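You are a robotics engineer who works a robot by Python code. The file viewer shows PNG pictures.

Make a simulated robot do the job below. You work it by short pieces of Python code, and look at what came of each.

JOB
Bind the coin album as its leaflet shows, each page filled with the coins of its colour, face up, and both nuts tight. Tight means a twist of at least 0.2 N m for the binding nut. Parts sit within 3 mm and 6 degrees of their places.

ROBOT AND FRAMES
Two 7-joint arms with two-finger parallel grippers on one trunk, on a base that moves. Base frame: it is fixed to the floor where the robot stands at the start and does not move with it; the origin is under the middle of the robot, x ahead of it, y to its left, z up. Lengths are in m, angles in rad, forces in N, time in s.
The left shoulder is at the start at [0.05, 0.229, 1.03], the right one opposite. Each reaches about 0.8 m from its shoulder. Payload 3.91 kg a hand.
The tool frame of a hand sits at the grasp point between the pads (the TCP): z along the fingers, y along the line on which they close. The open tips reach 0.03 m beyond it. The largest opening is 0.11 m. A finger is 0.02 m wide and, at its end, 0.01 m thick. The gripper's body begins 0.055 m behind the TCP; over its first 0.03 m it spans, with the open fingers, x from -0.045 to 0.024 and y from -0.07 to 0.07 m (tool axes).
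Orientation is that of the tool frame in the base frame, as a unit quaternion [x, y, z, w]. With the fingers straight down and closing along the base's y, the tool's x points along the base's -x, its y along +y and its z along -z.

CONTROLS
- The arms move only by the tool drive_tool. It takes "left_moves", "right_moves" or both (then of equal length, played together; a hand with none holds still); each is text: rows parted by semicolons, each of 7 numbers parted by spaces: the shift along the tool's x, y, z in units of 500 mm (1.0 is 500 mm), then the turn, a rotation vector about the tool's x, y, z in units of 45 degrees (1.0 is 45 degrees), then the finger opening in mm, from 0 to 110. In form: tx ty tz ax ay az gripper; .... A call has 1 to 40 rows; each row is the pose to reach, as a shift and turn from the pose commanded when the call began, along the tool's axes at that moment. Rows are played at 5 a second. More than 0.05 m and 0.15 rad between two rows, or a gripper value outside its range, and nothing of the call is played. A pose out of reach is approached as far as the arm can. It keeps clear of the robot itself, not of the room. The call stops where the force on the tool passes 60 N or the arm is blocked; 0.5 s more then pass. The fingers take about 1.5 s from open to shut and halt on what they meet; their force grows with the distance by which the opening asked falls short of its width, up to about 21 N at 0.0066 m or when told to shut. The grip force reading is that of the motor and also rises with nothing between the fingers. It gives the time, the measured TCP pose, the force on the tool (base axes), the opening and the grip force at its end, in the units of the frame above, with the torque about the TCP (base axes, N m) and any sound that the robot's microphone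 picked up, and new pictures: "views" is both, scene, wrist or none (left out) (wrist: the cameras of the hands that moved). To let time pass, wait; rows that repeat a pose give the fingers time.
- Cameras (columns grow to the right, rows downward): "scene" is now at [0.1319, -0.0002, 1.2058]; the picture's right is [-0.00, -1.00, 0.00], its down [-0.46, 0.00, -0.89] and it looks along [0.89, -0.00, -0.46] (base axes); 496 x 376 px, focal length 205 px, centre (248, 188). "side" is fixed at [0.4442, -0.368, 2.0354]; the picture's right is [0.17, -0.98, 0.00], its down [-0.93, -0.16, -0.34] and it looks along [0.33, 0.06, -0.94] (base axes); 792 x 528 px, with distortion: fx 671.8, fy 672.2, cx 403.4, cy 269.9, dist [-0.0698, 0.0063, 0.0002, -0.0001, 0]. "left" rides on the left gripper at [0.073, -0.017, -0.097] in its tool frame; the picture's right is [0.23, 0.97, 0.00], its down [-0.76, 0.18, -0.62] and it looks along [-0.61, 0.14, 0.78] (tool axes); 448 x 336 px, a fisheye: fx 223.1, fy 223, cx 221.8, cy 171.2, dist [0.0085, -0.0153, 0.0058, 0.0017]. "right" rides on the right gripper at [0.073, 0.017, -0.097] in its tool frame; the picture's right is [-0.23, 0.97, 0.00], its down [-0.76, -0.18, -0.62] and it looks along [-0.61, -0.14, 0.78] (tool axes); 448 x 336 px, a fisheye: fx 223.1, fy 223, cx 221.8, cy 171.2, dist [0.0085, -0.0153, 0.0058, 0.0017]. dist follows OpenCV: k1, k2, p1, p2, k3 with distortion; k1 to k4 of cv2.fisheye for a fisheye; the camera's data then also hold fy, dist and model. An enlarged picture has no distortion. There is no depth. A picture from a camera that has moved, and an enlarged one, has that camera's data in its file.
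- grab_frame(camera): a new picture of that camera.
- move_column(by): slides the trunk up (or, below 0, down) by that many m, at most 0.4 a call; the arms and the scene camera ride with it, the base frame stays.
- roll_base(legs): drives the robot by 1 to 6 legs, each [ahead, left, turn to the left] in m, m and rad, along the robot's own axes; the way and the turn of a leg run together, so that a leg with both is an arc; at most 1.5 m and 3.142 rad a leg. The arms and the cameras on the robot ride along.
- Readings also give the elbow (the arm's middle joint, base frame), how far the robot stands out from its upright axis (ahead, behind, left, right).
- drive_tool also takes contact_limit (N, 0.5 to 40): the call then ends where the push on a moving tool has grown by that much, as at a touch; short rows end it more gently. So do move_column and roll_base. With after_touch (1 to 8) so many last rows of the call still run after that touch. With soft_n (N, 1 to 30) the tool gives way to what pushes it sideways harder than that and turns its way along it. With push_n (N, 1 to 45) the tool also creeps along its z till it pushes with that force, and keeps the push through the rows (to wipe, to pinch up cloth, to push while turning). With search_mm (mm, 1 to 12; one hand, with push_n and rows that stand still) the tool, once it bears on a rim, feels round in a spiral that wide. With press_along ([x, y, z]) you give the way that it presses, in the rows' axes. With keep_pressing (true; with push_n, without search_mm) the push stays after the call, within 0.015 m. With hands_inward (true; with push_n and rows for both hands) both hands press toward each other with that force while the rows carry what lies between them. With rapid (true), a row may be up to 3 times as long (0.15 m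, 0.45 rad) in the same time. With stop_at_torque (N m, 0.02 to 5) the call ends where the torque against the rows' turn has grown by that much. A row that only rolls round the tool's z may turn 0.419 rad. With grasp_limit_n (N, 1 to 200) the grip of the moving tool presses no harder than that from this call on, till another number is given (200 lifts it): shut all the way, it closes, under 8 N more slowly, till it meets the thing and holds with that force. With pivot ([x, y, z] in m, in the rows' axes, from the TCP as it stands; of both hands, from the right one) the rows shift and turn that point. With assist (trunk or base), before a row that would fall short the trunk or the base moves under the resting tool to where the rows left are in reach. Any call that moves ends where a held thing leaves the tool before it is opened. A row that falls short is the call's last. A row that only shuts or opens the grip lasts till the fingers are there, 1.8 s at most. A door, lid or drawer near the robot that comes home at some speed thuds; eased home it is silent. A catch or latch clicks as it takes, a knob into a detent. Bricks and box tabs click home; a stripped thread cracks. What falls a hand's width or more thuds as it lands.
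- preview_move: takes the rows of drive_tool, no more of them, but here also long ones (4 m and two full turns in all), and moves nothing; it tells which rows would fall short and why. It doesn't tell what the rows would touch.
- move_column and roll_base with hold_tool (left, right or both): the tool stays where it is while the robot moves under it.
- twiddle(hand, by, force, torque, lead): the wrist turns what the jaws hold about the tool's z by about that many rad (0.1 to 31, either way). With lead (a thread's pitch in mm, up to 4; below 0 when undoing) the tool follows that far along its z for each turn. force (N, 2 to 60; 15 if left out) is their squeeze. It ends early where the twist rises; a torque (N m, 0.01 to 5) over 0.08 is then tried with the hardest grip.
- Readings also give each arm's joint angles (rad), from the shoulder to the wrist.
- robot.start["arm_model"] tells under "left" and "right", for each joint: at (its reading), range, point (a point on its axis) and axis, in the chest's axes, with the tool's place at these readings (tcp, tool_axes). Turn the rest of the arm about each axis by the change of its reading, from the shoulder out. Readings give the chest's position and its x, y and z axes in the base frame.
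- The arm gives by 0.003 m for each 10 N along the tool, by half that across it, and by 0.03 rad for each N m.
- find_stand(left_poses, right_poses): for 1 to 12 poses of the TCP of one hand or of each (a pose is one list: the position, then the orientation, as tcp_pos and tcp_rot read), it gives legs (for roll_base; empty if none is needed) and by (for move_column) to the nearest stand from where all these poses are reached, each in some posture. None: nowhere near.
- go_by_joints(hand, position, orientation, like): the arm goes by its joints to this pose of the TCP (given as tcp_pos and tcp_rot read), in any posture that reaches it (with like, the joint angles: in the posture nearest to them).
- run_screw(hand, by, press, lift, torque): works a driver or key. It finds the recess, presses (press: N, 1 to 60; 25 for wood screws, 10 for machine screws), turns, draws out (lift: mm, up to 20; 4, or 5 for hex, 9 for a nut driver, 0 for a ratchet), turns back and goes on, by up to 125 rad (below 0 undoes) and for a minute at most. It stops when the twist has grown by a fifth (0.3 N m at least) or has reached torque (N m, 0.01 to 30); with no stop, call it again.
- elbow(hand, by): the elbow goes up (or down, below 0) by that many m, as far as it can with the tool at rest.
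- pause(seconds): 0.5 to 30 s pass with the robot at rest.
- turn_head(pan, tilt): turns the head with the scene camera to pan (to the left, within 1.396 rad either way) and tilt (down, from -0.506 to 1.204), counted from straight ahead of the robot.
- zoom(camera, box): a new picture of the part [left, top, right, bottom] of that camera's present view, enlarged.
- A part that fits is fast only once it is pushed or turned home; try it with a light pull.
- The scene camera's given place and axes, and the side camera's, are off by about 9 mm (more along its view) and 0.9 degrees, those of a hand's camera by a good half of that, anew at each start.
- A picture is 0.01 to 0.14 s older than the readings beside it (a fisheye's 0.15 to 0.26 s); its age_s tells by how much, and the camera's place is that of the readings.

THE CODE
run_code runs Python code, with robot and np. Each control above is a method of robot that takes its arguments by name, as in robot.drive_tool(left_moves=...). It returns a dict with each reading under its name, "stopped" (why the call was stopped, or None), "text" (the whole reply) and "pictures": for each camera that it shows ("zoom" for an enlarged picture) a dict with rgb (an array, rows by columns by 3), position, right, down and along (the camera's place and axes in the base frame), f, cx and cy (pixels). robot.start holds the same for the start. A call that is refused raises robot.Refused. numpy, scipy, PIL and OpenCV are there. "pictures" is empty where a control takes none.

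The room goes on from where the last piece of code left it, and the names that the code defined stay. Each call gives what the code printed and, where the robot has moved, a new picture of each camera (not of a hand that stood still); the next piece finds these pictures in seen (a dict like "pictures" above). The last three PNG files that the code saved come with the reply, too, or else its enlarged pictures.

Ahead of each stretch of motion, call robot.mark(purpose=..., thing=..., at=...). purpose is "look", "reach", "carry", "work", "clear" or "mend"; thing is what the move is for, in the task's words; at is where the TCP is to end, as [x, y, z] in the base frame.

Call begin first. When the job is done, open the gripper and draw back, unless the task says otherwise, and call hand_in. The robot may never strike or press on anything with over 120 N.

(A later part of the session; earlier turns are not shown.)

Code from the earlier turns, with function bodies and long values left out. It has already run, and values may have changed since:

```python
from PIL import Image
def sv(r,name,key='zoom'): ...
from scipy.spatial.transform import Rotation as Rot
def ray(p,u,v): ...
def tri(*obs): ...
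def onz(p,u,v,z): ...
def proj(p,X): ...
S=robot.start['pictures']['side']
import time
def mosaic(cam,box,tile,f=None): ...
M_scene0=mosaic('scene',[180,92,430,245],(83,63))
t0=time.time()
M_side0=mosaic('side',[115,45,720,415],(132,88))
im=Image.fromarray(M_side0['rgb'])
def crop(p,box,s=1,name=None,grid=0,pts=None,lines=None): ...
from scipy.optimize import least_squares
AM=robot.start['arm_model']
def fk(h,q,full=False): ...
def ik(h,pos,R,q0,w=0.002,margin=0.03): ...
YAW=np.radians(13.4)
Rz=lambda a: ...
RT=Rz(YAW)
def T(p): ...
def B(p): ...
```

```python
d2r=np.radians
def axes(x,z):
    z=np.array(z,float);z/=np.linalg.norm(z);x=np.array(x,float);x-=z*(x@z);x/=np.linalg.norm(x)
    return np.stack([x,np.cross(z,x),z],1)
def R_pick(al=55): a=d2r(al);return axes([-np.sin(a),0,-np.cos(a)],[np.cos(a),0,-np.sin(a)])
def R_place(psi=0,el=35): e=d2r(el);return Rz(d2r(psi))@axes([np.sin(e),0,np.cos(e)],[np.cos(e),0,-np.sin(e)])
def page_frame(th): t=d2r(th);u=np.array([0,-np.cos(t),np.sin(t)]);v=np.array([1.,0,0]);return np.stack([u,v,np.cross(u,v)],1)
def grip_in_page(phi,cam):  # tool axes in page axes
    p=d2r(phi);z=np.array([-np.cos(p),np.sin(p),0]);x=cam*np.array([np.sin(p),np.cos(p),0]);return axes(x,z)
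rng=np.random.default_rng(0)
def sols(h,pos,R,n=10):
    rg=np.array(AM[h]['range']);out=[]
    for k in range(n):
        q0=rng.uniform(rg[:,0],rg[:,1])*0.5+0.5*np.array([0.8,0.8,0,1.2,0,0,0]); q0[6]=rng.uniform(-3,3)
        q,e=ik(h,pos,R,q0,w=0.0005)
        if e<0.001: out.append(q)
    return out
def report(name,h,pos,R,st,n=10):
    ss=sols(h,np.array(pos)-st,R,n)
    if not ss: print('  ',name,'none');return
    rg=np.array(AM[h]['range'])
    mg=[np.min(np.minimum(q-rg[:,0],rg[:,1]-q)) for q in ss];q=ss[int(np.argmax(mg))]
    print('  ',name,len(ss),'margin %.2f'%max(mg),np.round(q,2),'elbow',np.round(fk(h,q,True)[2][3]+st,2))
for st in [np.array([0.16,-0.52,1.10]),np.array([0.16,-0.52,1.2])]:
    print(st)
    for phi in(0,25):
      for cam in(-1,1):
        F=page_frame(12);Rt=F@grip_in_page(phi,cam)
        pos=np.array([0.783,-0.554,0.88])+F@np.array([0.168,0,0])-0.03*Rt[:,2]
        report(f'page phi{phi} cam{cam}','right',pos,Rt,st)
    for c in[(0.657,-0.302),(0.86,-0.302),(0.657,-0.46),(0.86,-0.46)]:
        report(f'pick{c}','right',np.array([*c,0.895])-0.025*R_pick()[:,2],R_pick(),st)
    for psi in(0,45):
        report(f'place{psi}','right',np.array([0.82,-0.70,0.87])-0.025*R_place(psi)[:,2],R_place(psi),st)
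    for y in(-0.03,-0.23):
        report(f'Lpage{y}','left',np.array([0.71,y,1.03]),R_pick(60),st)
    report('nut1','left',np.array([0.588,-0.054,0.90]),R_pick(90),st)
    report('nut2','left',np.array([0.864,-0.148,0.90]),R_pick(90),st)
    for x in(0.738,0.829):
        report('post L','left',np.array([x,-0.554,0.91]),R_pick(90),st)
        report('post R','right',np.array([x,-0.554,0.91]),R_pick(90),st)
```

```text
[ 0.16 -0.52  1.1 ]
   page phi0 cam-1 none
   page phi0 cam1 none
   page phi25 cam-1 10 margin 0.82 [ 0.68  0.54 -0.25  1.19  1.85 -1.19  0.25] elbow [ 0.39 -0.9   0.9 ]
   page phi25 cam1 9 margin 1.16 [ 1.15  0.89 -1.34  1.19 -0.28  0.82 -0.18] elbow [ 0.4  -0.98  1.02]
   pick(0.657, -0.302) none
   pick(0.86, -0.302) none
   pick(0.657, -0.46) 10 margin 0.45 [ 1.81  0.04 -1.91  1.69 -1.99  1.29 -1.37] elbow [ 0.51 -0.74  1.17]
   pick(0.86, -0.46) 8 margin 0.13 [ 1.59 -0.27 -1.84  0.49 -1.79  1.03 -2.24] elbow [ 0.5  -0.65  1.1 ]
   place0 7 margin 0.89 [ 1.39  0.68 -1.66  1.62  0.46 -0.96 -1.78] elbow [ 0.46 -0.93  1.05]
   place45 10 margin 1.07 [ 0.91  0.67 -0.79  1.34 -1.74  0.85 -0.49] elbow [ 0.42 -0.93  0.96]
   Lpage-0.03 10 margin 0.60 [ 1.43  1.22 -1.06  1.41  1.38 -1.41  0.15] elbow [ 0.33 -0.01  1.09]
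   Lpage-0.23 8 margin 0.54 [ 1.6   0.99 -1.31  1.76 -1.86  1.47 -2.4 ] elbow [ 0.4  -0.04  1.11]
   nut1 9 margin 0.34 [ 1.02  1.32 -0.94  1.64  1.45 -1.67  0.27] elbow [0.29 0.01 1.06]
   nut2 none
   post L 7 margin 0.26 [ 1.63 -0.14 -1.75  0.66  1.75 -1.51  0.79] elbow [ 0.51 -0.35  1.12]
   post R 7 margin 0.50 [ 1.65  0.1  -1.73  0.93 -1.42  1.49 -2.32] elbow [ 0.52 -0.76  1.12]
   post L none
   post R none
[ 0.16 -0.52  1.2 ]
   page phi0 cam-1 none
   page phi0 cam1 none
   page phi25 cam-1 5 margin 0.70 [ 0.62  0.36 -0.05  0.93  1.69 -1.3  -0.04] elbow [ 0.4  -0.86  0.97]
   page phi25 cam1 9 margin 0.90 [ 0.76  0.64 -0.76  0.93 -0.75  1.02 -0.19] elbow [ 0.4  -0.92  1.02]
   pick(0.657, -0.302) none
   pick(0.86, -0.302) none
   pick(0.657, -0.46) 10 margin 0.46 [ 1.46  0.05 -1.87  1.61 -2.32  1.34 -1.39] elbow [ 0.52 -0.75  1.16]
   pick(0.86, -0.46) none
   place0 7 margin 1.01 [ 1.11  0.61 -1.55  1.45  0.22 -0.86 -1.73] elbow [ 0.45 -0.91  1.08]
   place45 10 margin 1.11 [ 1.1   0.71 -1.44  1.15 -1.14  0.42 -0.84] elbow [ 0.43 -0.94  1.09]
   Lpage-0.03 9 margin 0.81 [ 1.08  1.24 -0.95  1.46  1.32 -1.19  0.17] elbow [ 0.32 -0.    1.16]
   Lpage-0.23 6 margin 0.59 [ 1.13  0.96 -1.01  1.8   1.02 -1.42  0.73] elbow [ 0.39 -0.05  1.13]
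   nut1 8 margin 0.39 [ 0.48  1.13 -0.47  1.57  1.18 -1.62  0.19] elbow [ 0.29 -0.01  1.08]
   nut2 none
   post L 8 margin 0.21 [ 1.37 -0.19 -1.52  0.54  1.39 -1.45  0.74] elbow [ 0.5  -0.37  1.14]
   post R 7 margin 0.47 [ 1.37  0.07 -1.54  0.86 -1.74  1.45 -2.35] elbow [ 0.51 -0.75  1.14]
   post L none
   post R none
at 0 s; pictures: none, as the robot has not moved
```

```python
def best_margin(h,pos,R,st,hd,seeds):
    Rh=Rz(d2r(hd));p=Rh.T@(np.array(pos)-st);Rr=Rh.T@R
    rg=np.array(AM[h]['range']);best=-1
    W=p-0.19*Rr[:,2];sh=np.array(AM[h]['point'][1]);dist=np.linalg.norm(W-sh)
    if dist>0.611: return -(dist-0.611),dist
    for q0 in seeds:
        q,e=ik(h,p,Rr,np.array(q0),w=0.001,margin=0.0)
        if e<0.0015: best=max(best,np.min(np.minimum(q-rg[:,0],rg[:,1]-q)[[0,1,2,4,5]]))
    return best,dist
seedsR=[[1.2,0.6,-1.4,1.2,-1.5,1.2,-2.0],[1.2,0.7,-1.4,1.2,0,0.7,0]]
seedsL=[[1.2,0.8,-1.2,1.4,-1.5,1.4,-2.2]]
F=page_frame(12)
t0=time.time()
for hd in(0,10,20):
  for Y in(-0.36,-0.42,-0.48):
    st=np.array([0.20,Y,1.12]);row=[]
    for phi in(20,35):
        Rt=F@grip_in_page(phi,-1);pos=np.array([0.783,-0.554,0.88])+F@np.array([0.168,-0.03,0])-0.03*Rt[:,2]
        row.append(best_margin('right',pos,Rt,st,hd,[[0.7,0.6,-0.4,1.2,-1.2,1.2,-2.6]]))
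    for c in[(0.657,-0.302),(0.86,-0.302)]:
        row.append(best_margin('right',np.array([*c,0.895])-0.025*R_pick()[:,2],R_pick(),st,hd,seedsR))
    row.append(best_margin('left',[0.70,-0.03,1.03],R_pick(55),st,hd,seedsL))
    row.append(best_margin('left',[0.829,-0.554,0.92],R_pick(90),st,hd,seedsL))
    row.append(best_margin('right',[0.829,-0.554,0.92],R_pick(90),st,hd,seedsR))
    print(hd,Y,' | '.join('%.2f %.2f'%r for r in row))
print(time.time()-t0)
```

```text
0 -0.36 -1.00 0.56 | 0.71 0.51 | 0.40 0.41 | 0.31 0.57 | 0.61 0.36 | -0.11 0.72 | 0.44 0.58
0 -0.42 0.50 0.53 | 0.92 0.48 | 0.31 0.45 | 0.04 0.60 | 0.70 0.38 | -0.07 0.68 | 0.44 0.59
0 -0.48 0.74 0.50 | 1.06 0.45 | 0.11 0.50 | -0.03 0.64 | 0.77 0.41 | -0.04 0.65 | 0.40 0.60
10 -0.36 -1.00 0.54 | 0.69 0.49 | 0.31 0.37 | 0.61 0.53 | 0.62 0.40 | -0.14 0.75 | 0.42 0.54
10 -0.42 0.56 0.51 | 0.82 0.46 | 0.34 0.42 | 0.40 0.56 | 0.68 0.42 | -0.11 0.72 | 0.43 0.55
10 -0.48 0.74 0.48 | 0.97 0.43 | 0.31 0.47 | 0.11 0.60 | 0.73 0.44 | -0.08 0.69 | 0.43 0.56
20 -0.36 0.13 0.53 | 0.54 0.48 | 0.22 0.33 | 0.63 0.49 | 0.67 0.44 | -0.18 0.79 | 0.41 0.50
20 -0.42 0.46 0.49 | 0.67 0.44 | 0.25 0.38 | 0.68 0.52 | 0.71 0.46 | -0.14 0.76 | 0.41 0.51
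20 -0.48 0.59 0.46 | 0.80 0.41 | 0.30 0.43 | 0.48 0.56 | 0.75 0.48 | -0.12 0.73 | 0.41 0.52
12.848535299301147
at 0 s; pictures: none, as the robot has not moved
```

```python
SC=robot.start['pictures']['scene']
def line_xz(pa,ua,pb,ub):
    (o1,d1),(o2,d2)=ray(pa,*ua),ray(pb,*ub);o1,d1,o2,d2=[T(v)[[0,2]] for v in(o1,d1,o2,d2)]
    s=np.linalg.solve(np.stack([d1,-d2],1),o2-o1);return o1+s[0]*d1
print('shelf front lower edge',line_xz(S,(400,53),SC,(330,40)))
print('mid shelf front',line_xz(S,(330,417),SC,(330,282)),'low shelf',line_xz(S,(330,432),SC,(330,326)))
robot.mark(purpose='look',thing='album and parts tray',at=[0.4985,0.1056,1.1107])
r=robot.turn_head(pan=-0.2,tilt=0.77)
print(r['text'])
H1=r['pictures']['scene'];print({a:b for a,b in H1.items() if a!='rgb'})
```

```text
shelf front lower edge [0.8899 1.3289]
mid shelf front [0.5409 0.5651] low shelf [0.5429 0.2572]
t: 1.2
left_tcp_pos: [0.4985, 0.1056, 1.1107]
left_tcp_rot: [-0.001, 1.0, -0.001, 0.001]
left_wrist_force: [-0.2, 0.7, 0.1]
left_wrist_torque: [-0.03, -0.04, 0.02]
left_gripper_width: 0.1102
left_grip_force: 0.0
left_joint angles: [2.037, 0.316, -1.426, 1.121, -1.271, 2.011, -2.236]
left_elbow: [0.3176, 0.3063, 1.1678]
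right_tcp_pos: [0.3729, -0.3024, 1.1908]
right_tcp_rot: [-0.001, 1.0, 0.001, 0.001]
right_wrist_force: [-0.6, 0.8, 0.9]
right_wrist_torque: [-0.01, -0.02, 0.03]
right_gripper_width: 0.1099
right_grip_force: 0.0
right_joint angles: [-0.25, 2.428, 0.768, 1.454, -0.733, 1.925, -2.648]
right_elbow: [0.1236, -0.4204, 1.262]
trunk travel left (down, up): [-0.25, 0.253]
robot x, y, heading: [-0.002, -0.0031, 0.006]
stands out: [0.546, 0.295, 0.374, 0.495]
chest position: [0.0008, 0.0008, 1.0306]
chest axes: [[1.0, 0.0, 0.0], [0.0, 1.0, 0.0], [0.0, 0.0, 1.0]]
head pan, tilt: [-0.201, 0.768]
{'position': array([ 0.1187, -0.0183,  1.1778]), 'right': array([-0.2   , -0.9798,  0.    ]), 'down': array([-0.6812,  0.1391, -0.7188]), 'along': array([ 0.7043, -0.1438, -0.6952]), 'f': 204.7, 'cx': 248.0, 'cy': 188.0, 'age_s': 0.042}
at 1 s; pictures: scene, side
```

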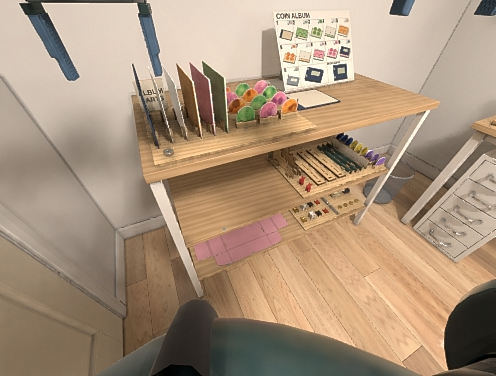

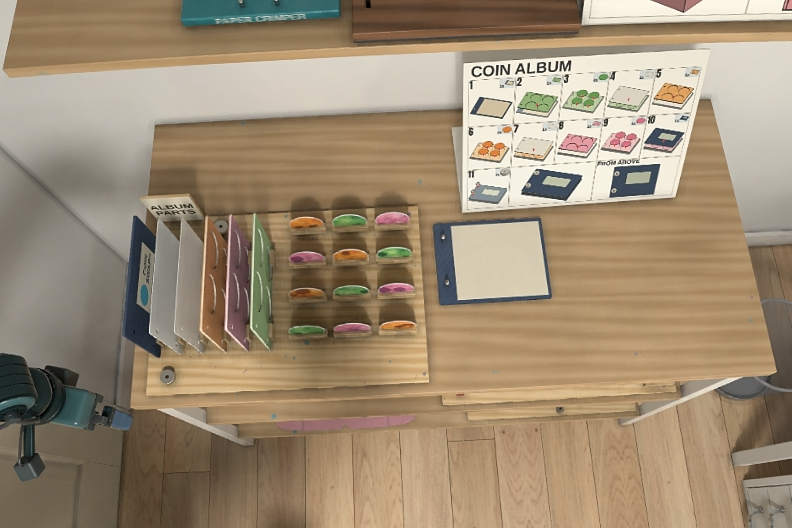

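```python
M_scene1=mosaic('scene',[125,5,365,175],(83,63))
Image.fromarray(M_scene1['rgb']).save('scene1.png')
pr=robot.grab_frame(camera='right')['pictures']['right']
L=[proj(pr,[[x,y,z] for y in np.linspace(-0.3,0.3,13)]) for x,z in[(0.25,0.2),(0.30,0.2),(0.35,0.2)]]
crop(pr,[0,0,448,200],2.5,'a.png',lines=L)
pl=robot.grab_frame(camera='left')['pictures']['left']
L=[proj(pl,[[x,y,z] for y in np.linspace(-0.3,0.3,13)]) for x,z in[(0.25,0.2),(0.30,0.2),(0.35,0.2)]]
crop(pl,[0,-30,448,170],2.5,'b.png',lines=L)
```

```text
at 1 s; pictures: scene1.png, a.png, b.png
```

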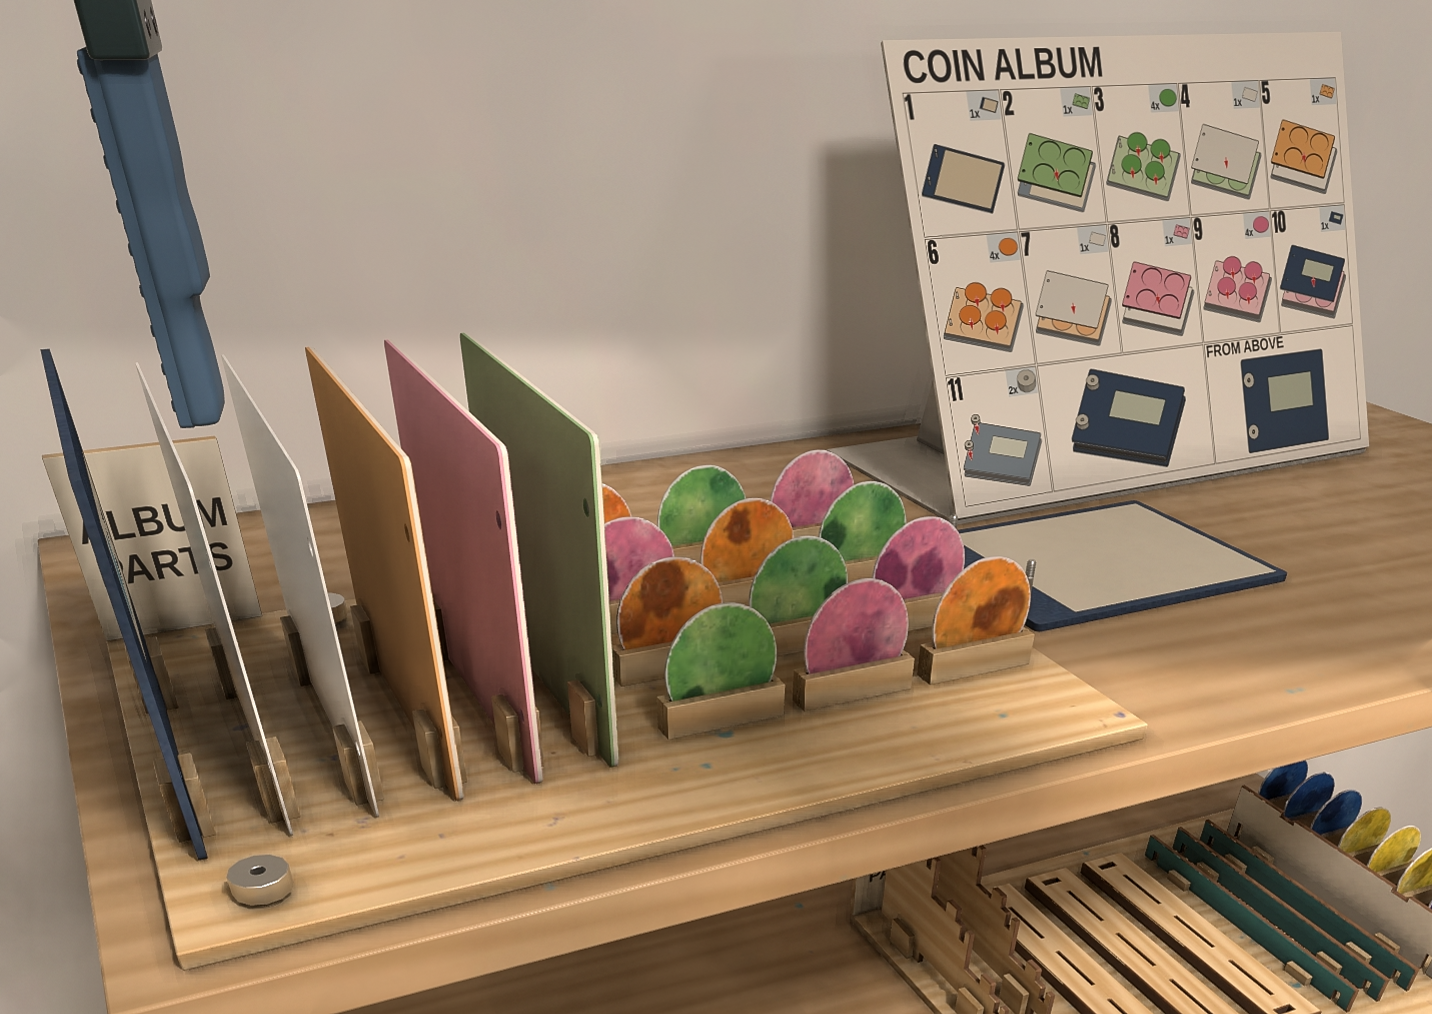

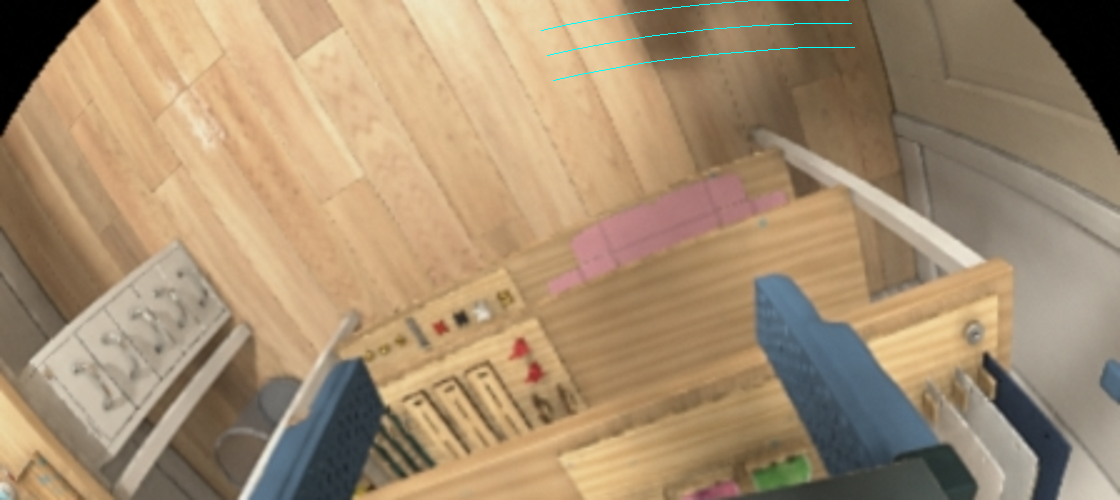

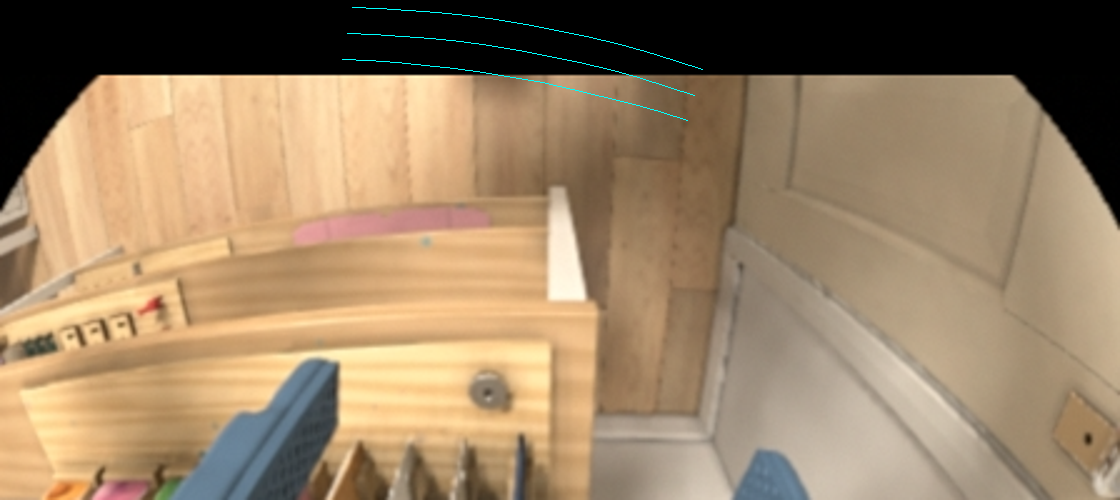

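```python
tgt=B([0.20,-0.44,0])[:2];th=d2r(23.4)
V=np.array([[np.sin(th),-(1-np.cos(th))],[1-np.cos(th),np.sin(th)]])/th
leg=np.linalg.solve(V,tgt);print(tgt,leg)
robot.mark(purpose='reach',thing='green page',at=[float(v) for v in B([0.673,-0.25,1.22])])
r=robot.move_column(by=0.11)
r=robot.roll_base(legs=[[float(leg[0]),float(leg[1]),float(th)]])
print(r['text']);last=r
print(T([*r['robot x, y, heading'][:2],0]),T(r['left_tcp_pos']),T(r['right_tcp_pos']))
```

```text
[ 0.2965 -0.3817] [ 0.2145 -0.4369]
t: 7.5
left_tcp_pos: [0.7087, -0.0787, 1.22]
left_tcp_rot: [-0.207, 0.978, 0.001, 0.0]
left_wrist_force: [0.1, 0.0, 0.0]
left_wrist_torque: [0.04, 0.02, 0.02]
left_gripper_width: 0.1102
left_grip_force: 0.1
left_joint angles: [2.04, 0.311, -1.422, 1.114, -1.271, 2.016, -2.238]
left_elbow: [0.4646, 0.0316, 1.2756]
right_tcp_pos: [0.7604, -0.504, 1.2999]
right_tcp_rot: [-0.206, 0.979, 0.0, 0.0]
right_wrist_force: [0.1, 0.1, -0.2]
right_wrist_torque: [-0.02, 0.02, 0.05]
right_gripper_width: 0.1099
right_grip_force: 0.0
right_joint angles: [-0.251, 2.431, 0.773, 1.443, -0.733, 1.932, -2.649]
right_elbow: [0.5803, -0.7127, 1.3689]
trunk travel left (down, up): [-0.357, 0.146]
robot x, y, heading: [0.2985, -0.373, 0.418]
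stands out: [0.546, 0.295, 0.373, 0.494]
chest position: [0.2962, -0.3771, 1.1377]
chest axes: [[0.9152, 0.4031, 0.0], [-0.4031, 0.9152, -0.0003], [-0.0001, 0.0003, 1.0]]
head pan, tilt: [-0.201, 0.77]
[ 0.2039 -0.432   0.    ] [ 0.6712 -0.2408  1.22  ] [ 0.6229 -0.6665  1.2999]
at 8 s; pictures: scene, right, left, side
```

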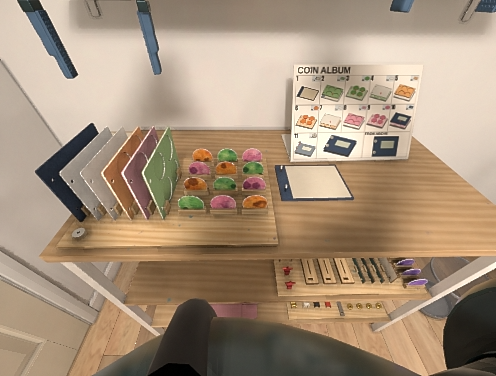

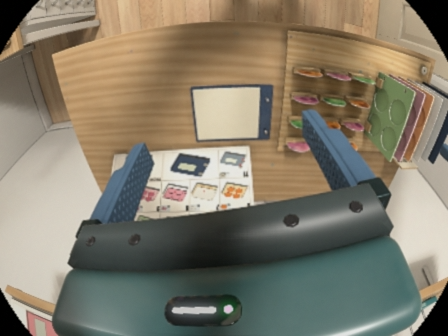

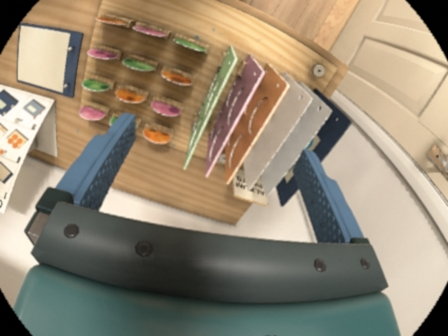

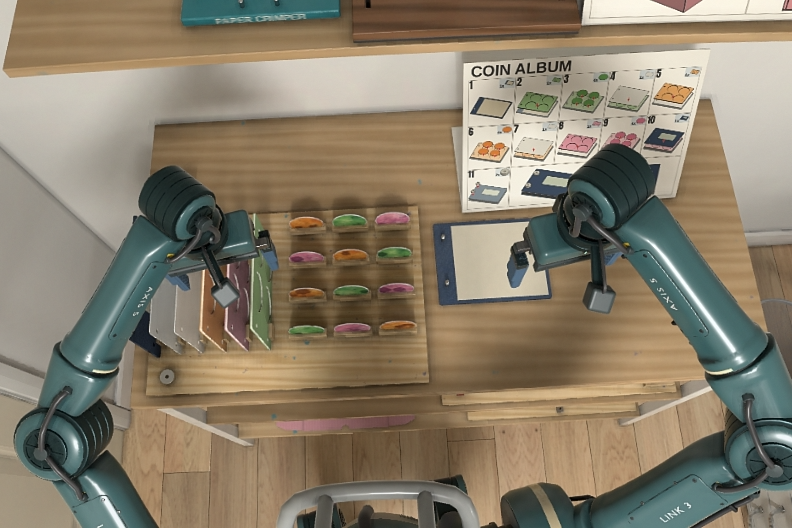

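```python
def pose_of(r,h): return np.array(r[h+'_tcp_pos'],float),Rot.from_quat(r[h+'_tcp_rot']).as_matrix()
st2=dict(last)
M_scene2=mosaic('scene',[25,0,420,255],(83,63))
Image.fromarray(M_scene2['rgb']).save('a.png');print(M_scene2['rgb'].shape)
M_right2=mosaic('right',[130,15,440,215],(112,112),f=900)
Image.fromarray(M_right2['rgb']).save('b.png');print(M_right2['rgb'].shape)
```

```text
(1521, 2358, 3)
(2319, 2439, 3)
at 8 s; pictures: none, as the robot has not moved
```

```python
M_left2=mosaic('left',[20,10,355,205],(112,112),f=900)
Image.fromarray(M_left2['rgb']).save('a.png');print(M_left2['rgb'].shape)
Z_sideL=sv(robot.zoom(camera='side',box=[160,215,292,303]),'b.png')
Z_sideR=sv(robot.zoom(camera='side',box=[495,215,627,303]),'c.png')
for p in(M_scene2,M_right2,M_left2,Z_sideL,Z_sideR): print({a:b for a,b in p.items() if a!='rgb'})
```

```text
(2208, 2733, 3)
{'position': array([ 0.4117, -0.3459,  1.2851]), 'right': array([ 0.2118, -0.9773,  0.0003]), 'down': array([-0.6795, -0.1475, -0.7187]), 'along': array([ 0.7025,  0.152 , -0.6953]), 'f': 1221.5, 'cx': np.float64(1331.2000000000003), 'cy': np.float64(1122.0), 'cam': 'scene'}
{'position': array([ 0.6859, -0.5181,  1.399 ]), 'right': array([-0.1837,  0.983 ,  0.0005]), 'down': array([0.7686, 0.1432, 0.6235]), 'along': array([ 0.6129,  0.1148, -0.7818]), 'f': 900, 'cx': np.float64(509.1899573661772), 'cy': np.float64(1928.9032258064515), 'cam': 'right'}
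{'position': array([ 0.6476, -0.1221,  1.3176]), 'right': array([-0.5995,  0.8003, -0.0002]), 'down': array([0.6249, 0.4684, 0.6245]), 'along': array([ 0.5   ,  0.3743, -0.781 ]), 'f': 900, 'cx': np.float64(1929.1187739463599), 'cy': np.float64(1929.1187739463599), 'cam': 'left'}
{'position': array([ 0.4442, -0.368 ,  2.0354]), 'right': array([ 0.1749, -0.9846,  0.    ]), 'down': array([-0.9277, -0.1648, -0.335 ]), 'along': array([ 0.3298,  0.0586, -0.9422]), 'f': 3965.4, 'cx': 1450.7, 'cy': 326.8, 'age_s': 0.034}
{'position': array([ 0.4442, -0.368 ,  2.0354]), 'right': array([ 0.1749, -0.9846,  0.    ]), 'down': array([-0.9277, -0.1648, -0.335 ]), 'along': array([ 0.3298,  0.0586, -0.9422]), 'f': 3965.4, 'cx': -540.3, 'cy': 326.8, 'age_s': 0.034}
at 8 s; pictures: b.png, c.png
```

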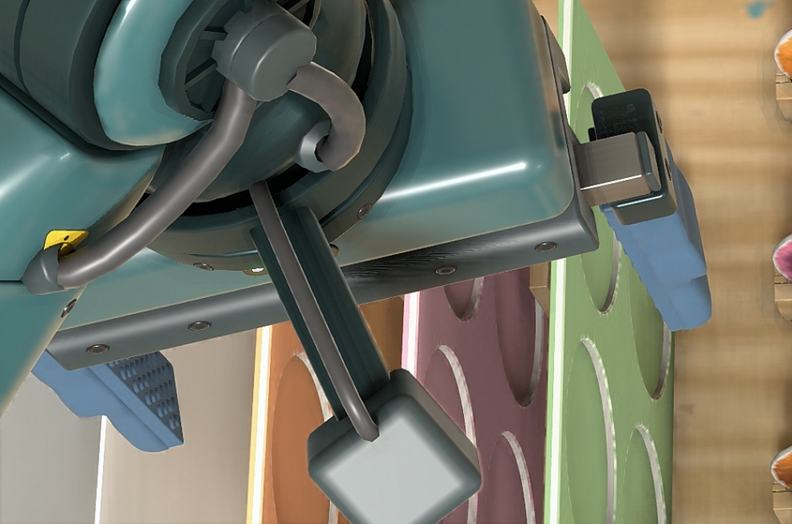

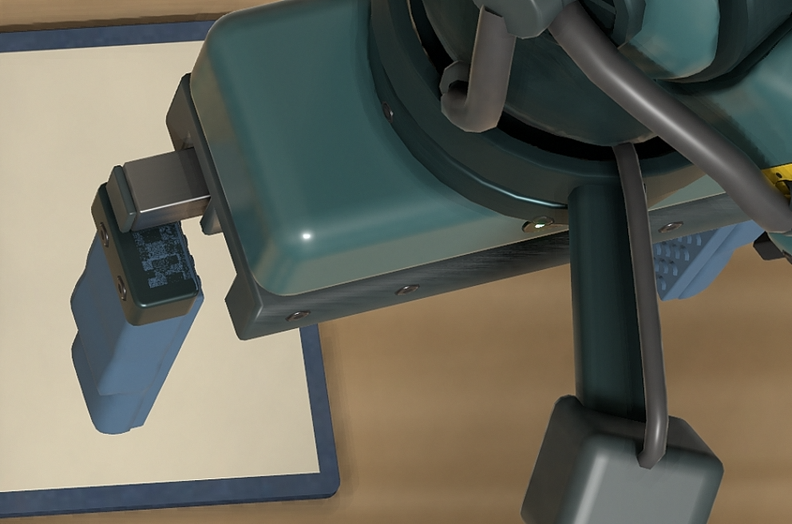

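```python
crop(M_scene2,[0,0,2358,1521],0.62,'m1.png',grid=200)
crop(M_right2,[0,900,2439,2319],0.6,'m2.png',grid=200)
crop(M_left2,[0,800,2733,2208],0.55,'m3.png',grid=200)
```

```text
at 8 s; pictures: m1.png, m2.png, m3.png
```

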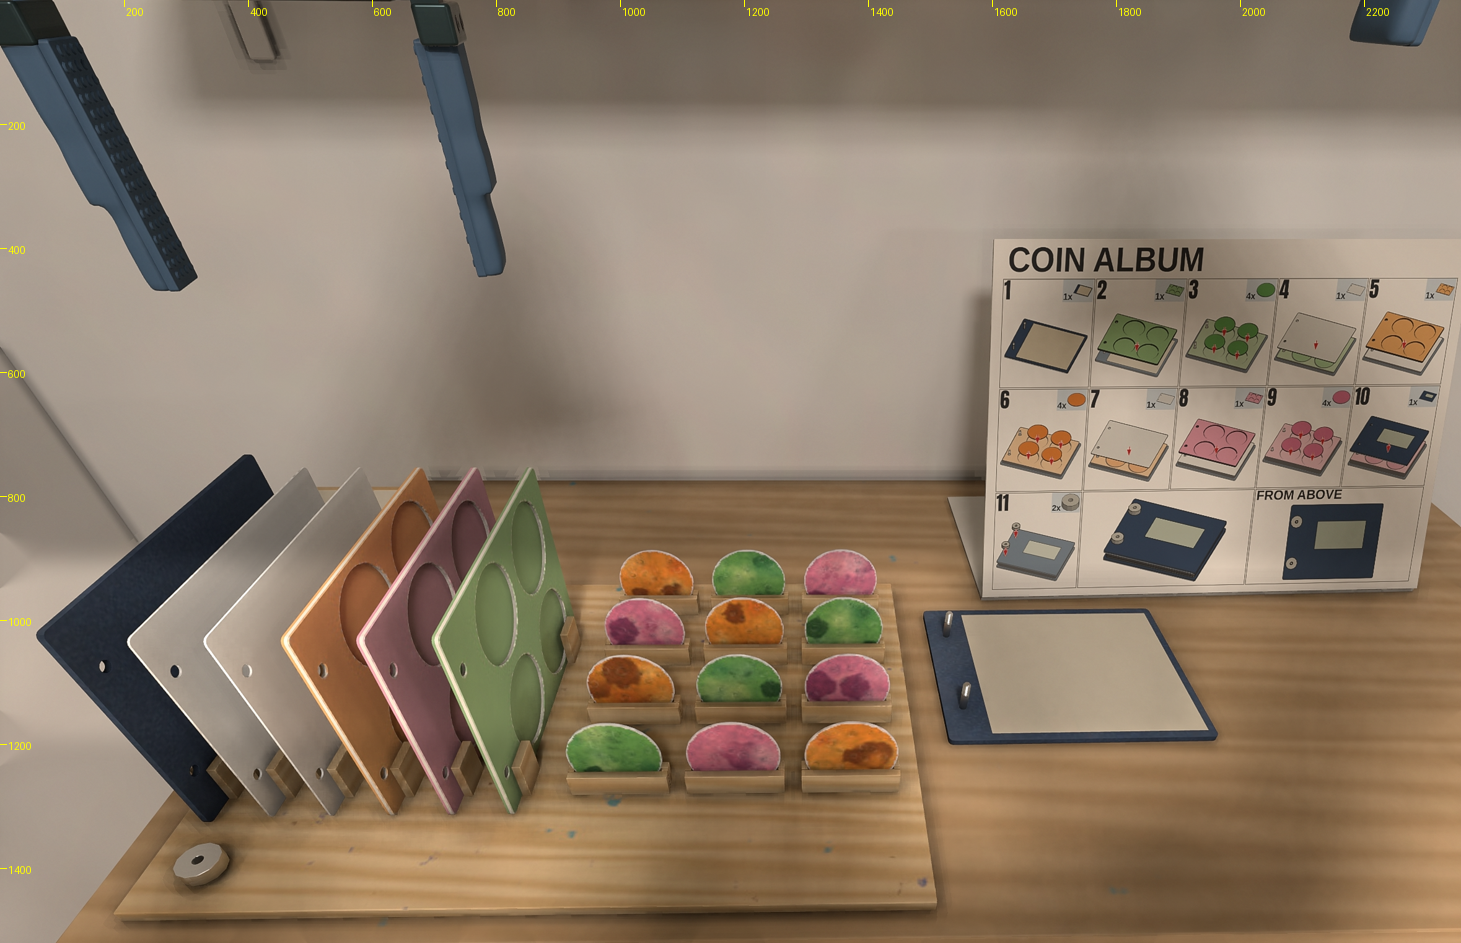

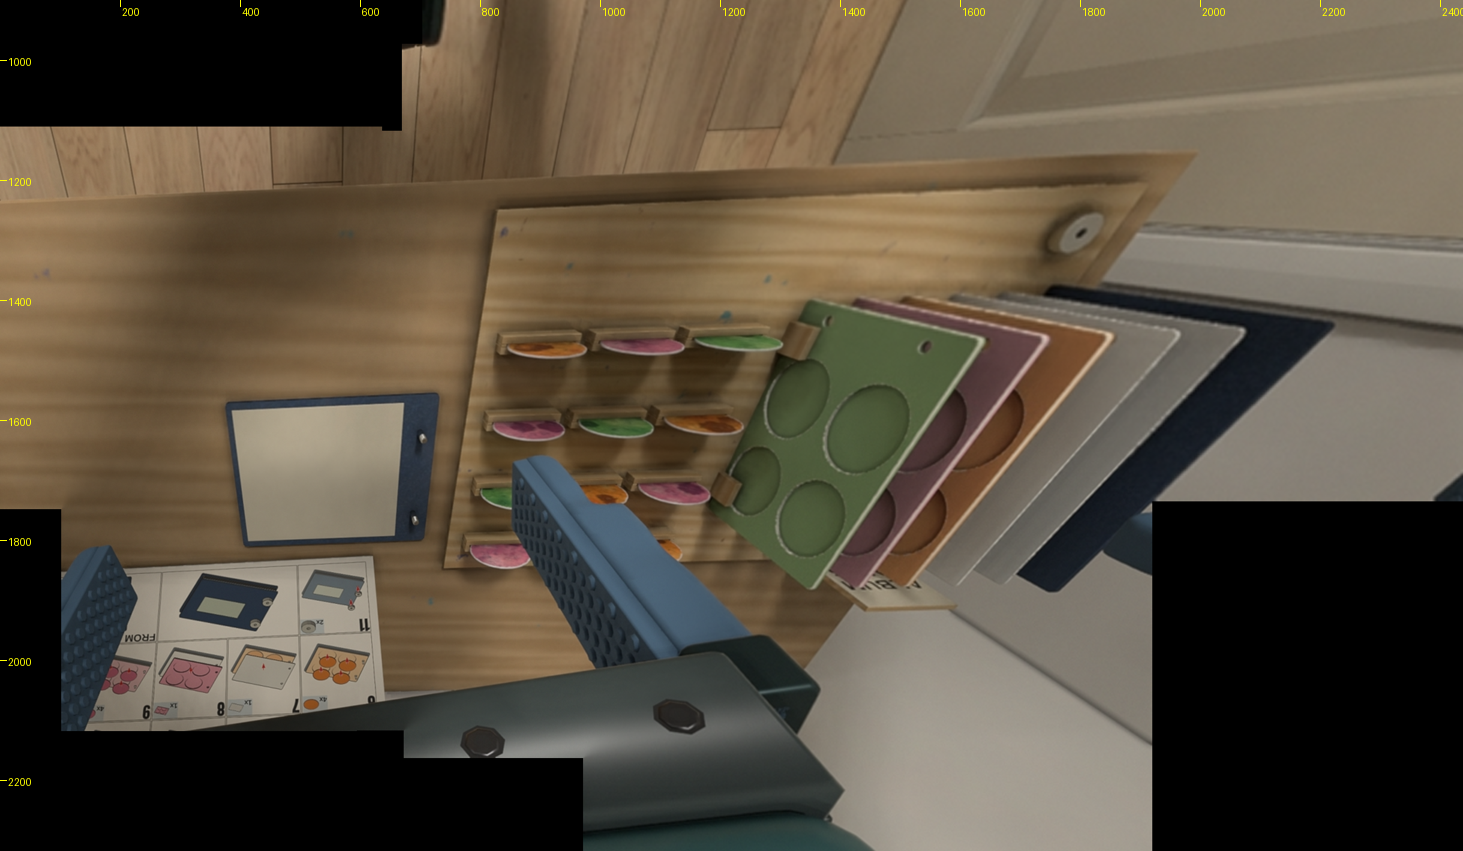

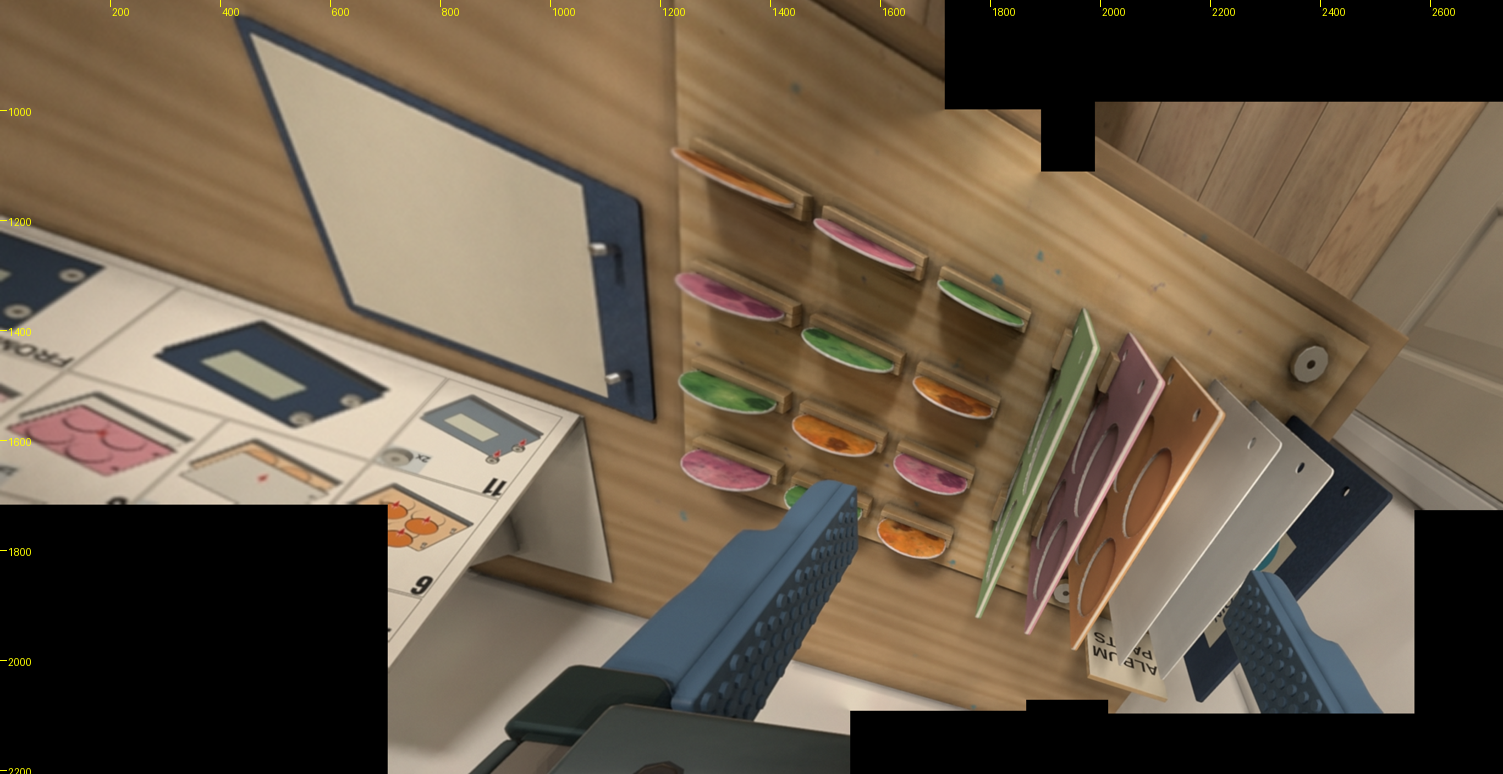

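```python
HZ={}
for h in('left','right'):
    HZ[h]=mosaic(h,[45,100,395,285],(75,75),f=900)
    print(HZ[h]['rgb'].shape)
def nz(p):
    m=p['rgb'].sum(2)>0;ys,xs=np.where(m);return xs.min(),ys.min(),xs.max(),ys.max()
for h,n in(('left','m1.png'),('right','m2.png')):
    p=HZ[h];pos,R=pose_of(st2,h)
    pts=proj(p,[pos+R@np.array([x,y,0.03]) for x in(-0.01,0.01) for y in(-0.055,0.055)])
    print(nz(p),pts)
    crop(p,nz(p),0.8,n,grid=100,pts=pts)
```

```text
(1158, 2046, 3)
(1158, 2046, 3)
(np.int64(0), np.int64(0), np.int64(2045), np.int64(1157)) [[ 682.3653  296.5636]
 [1318.7826  419.2154]
 [ 679.902   180.136 ]
 [1368.9087  324.8258]]
(np.int64(0), np.int64(0), np.int64(2045), np.int64(1157)) [[ 756.2616  419.8811]
 [1384.0689  296.8777]
 [ 705.8818  326.8136]
 [1384.5887  181.8741]]
at 8 s; pictures: m1.png, m2.png
```

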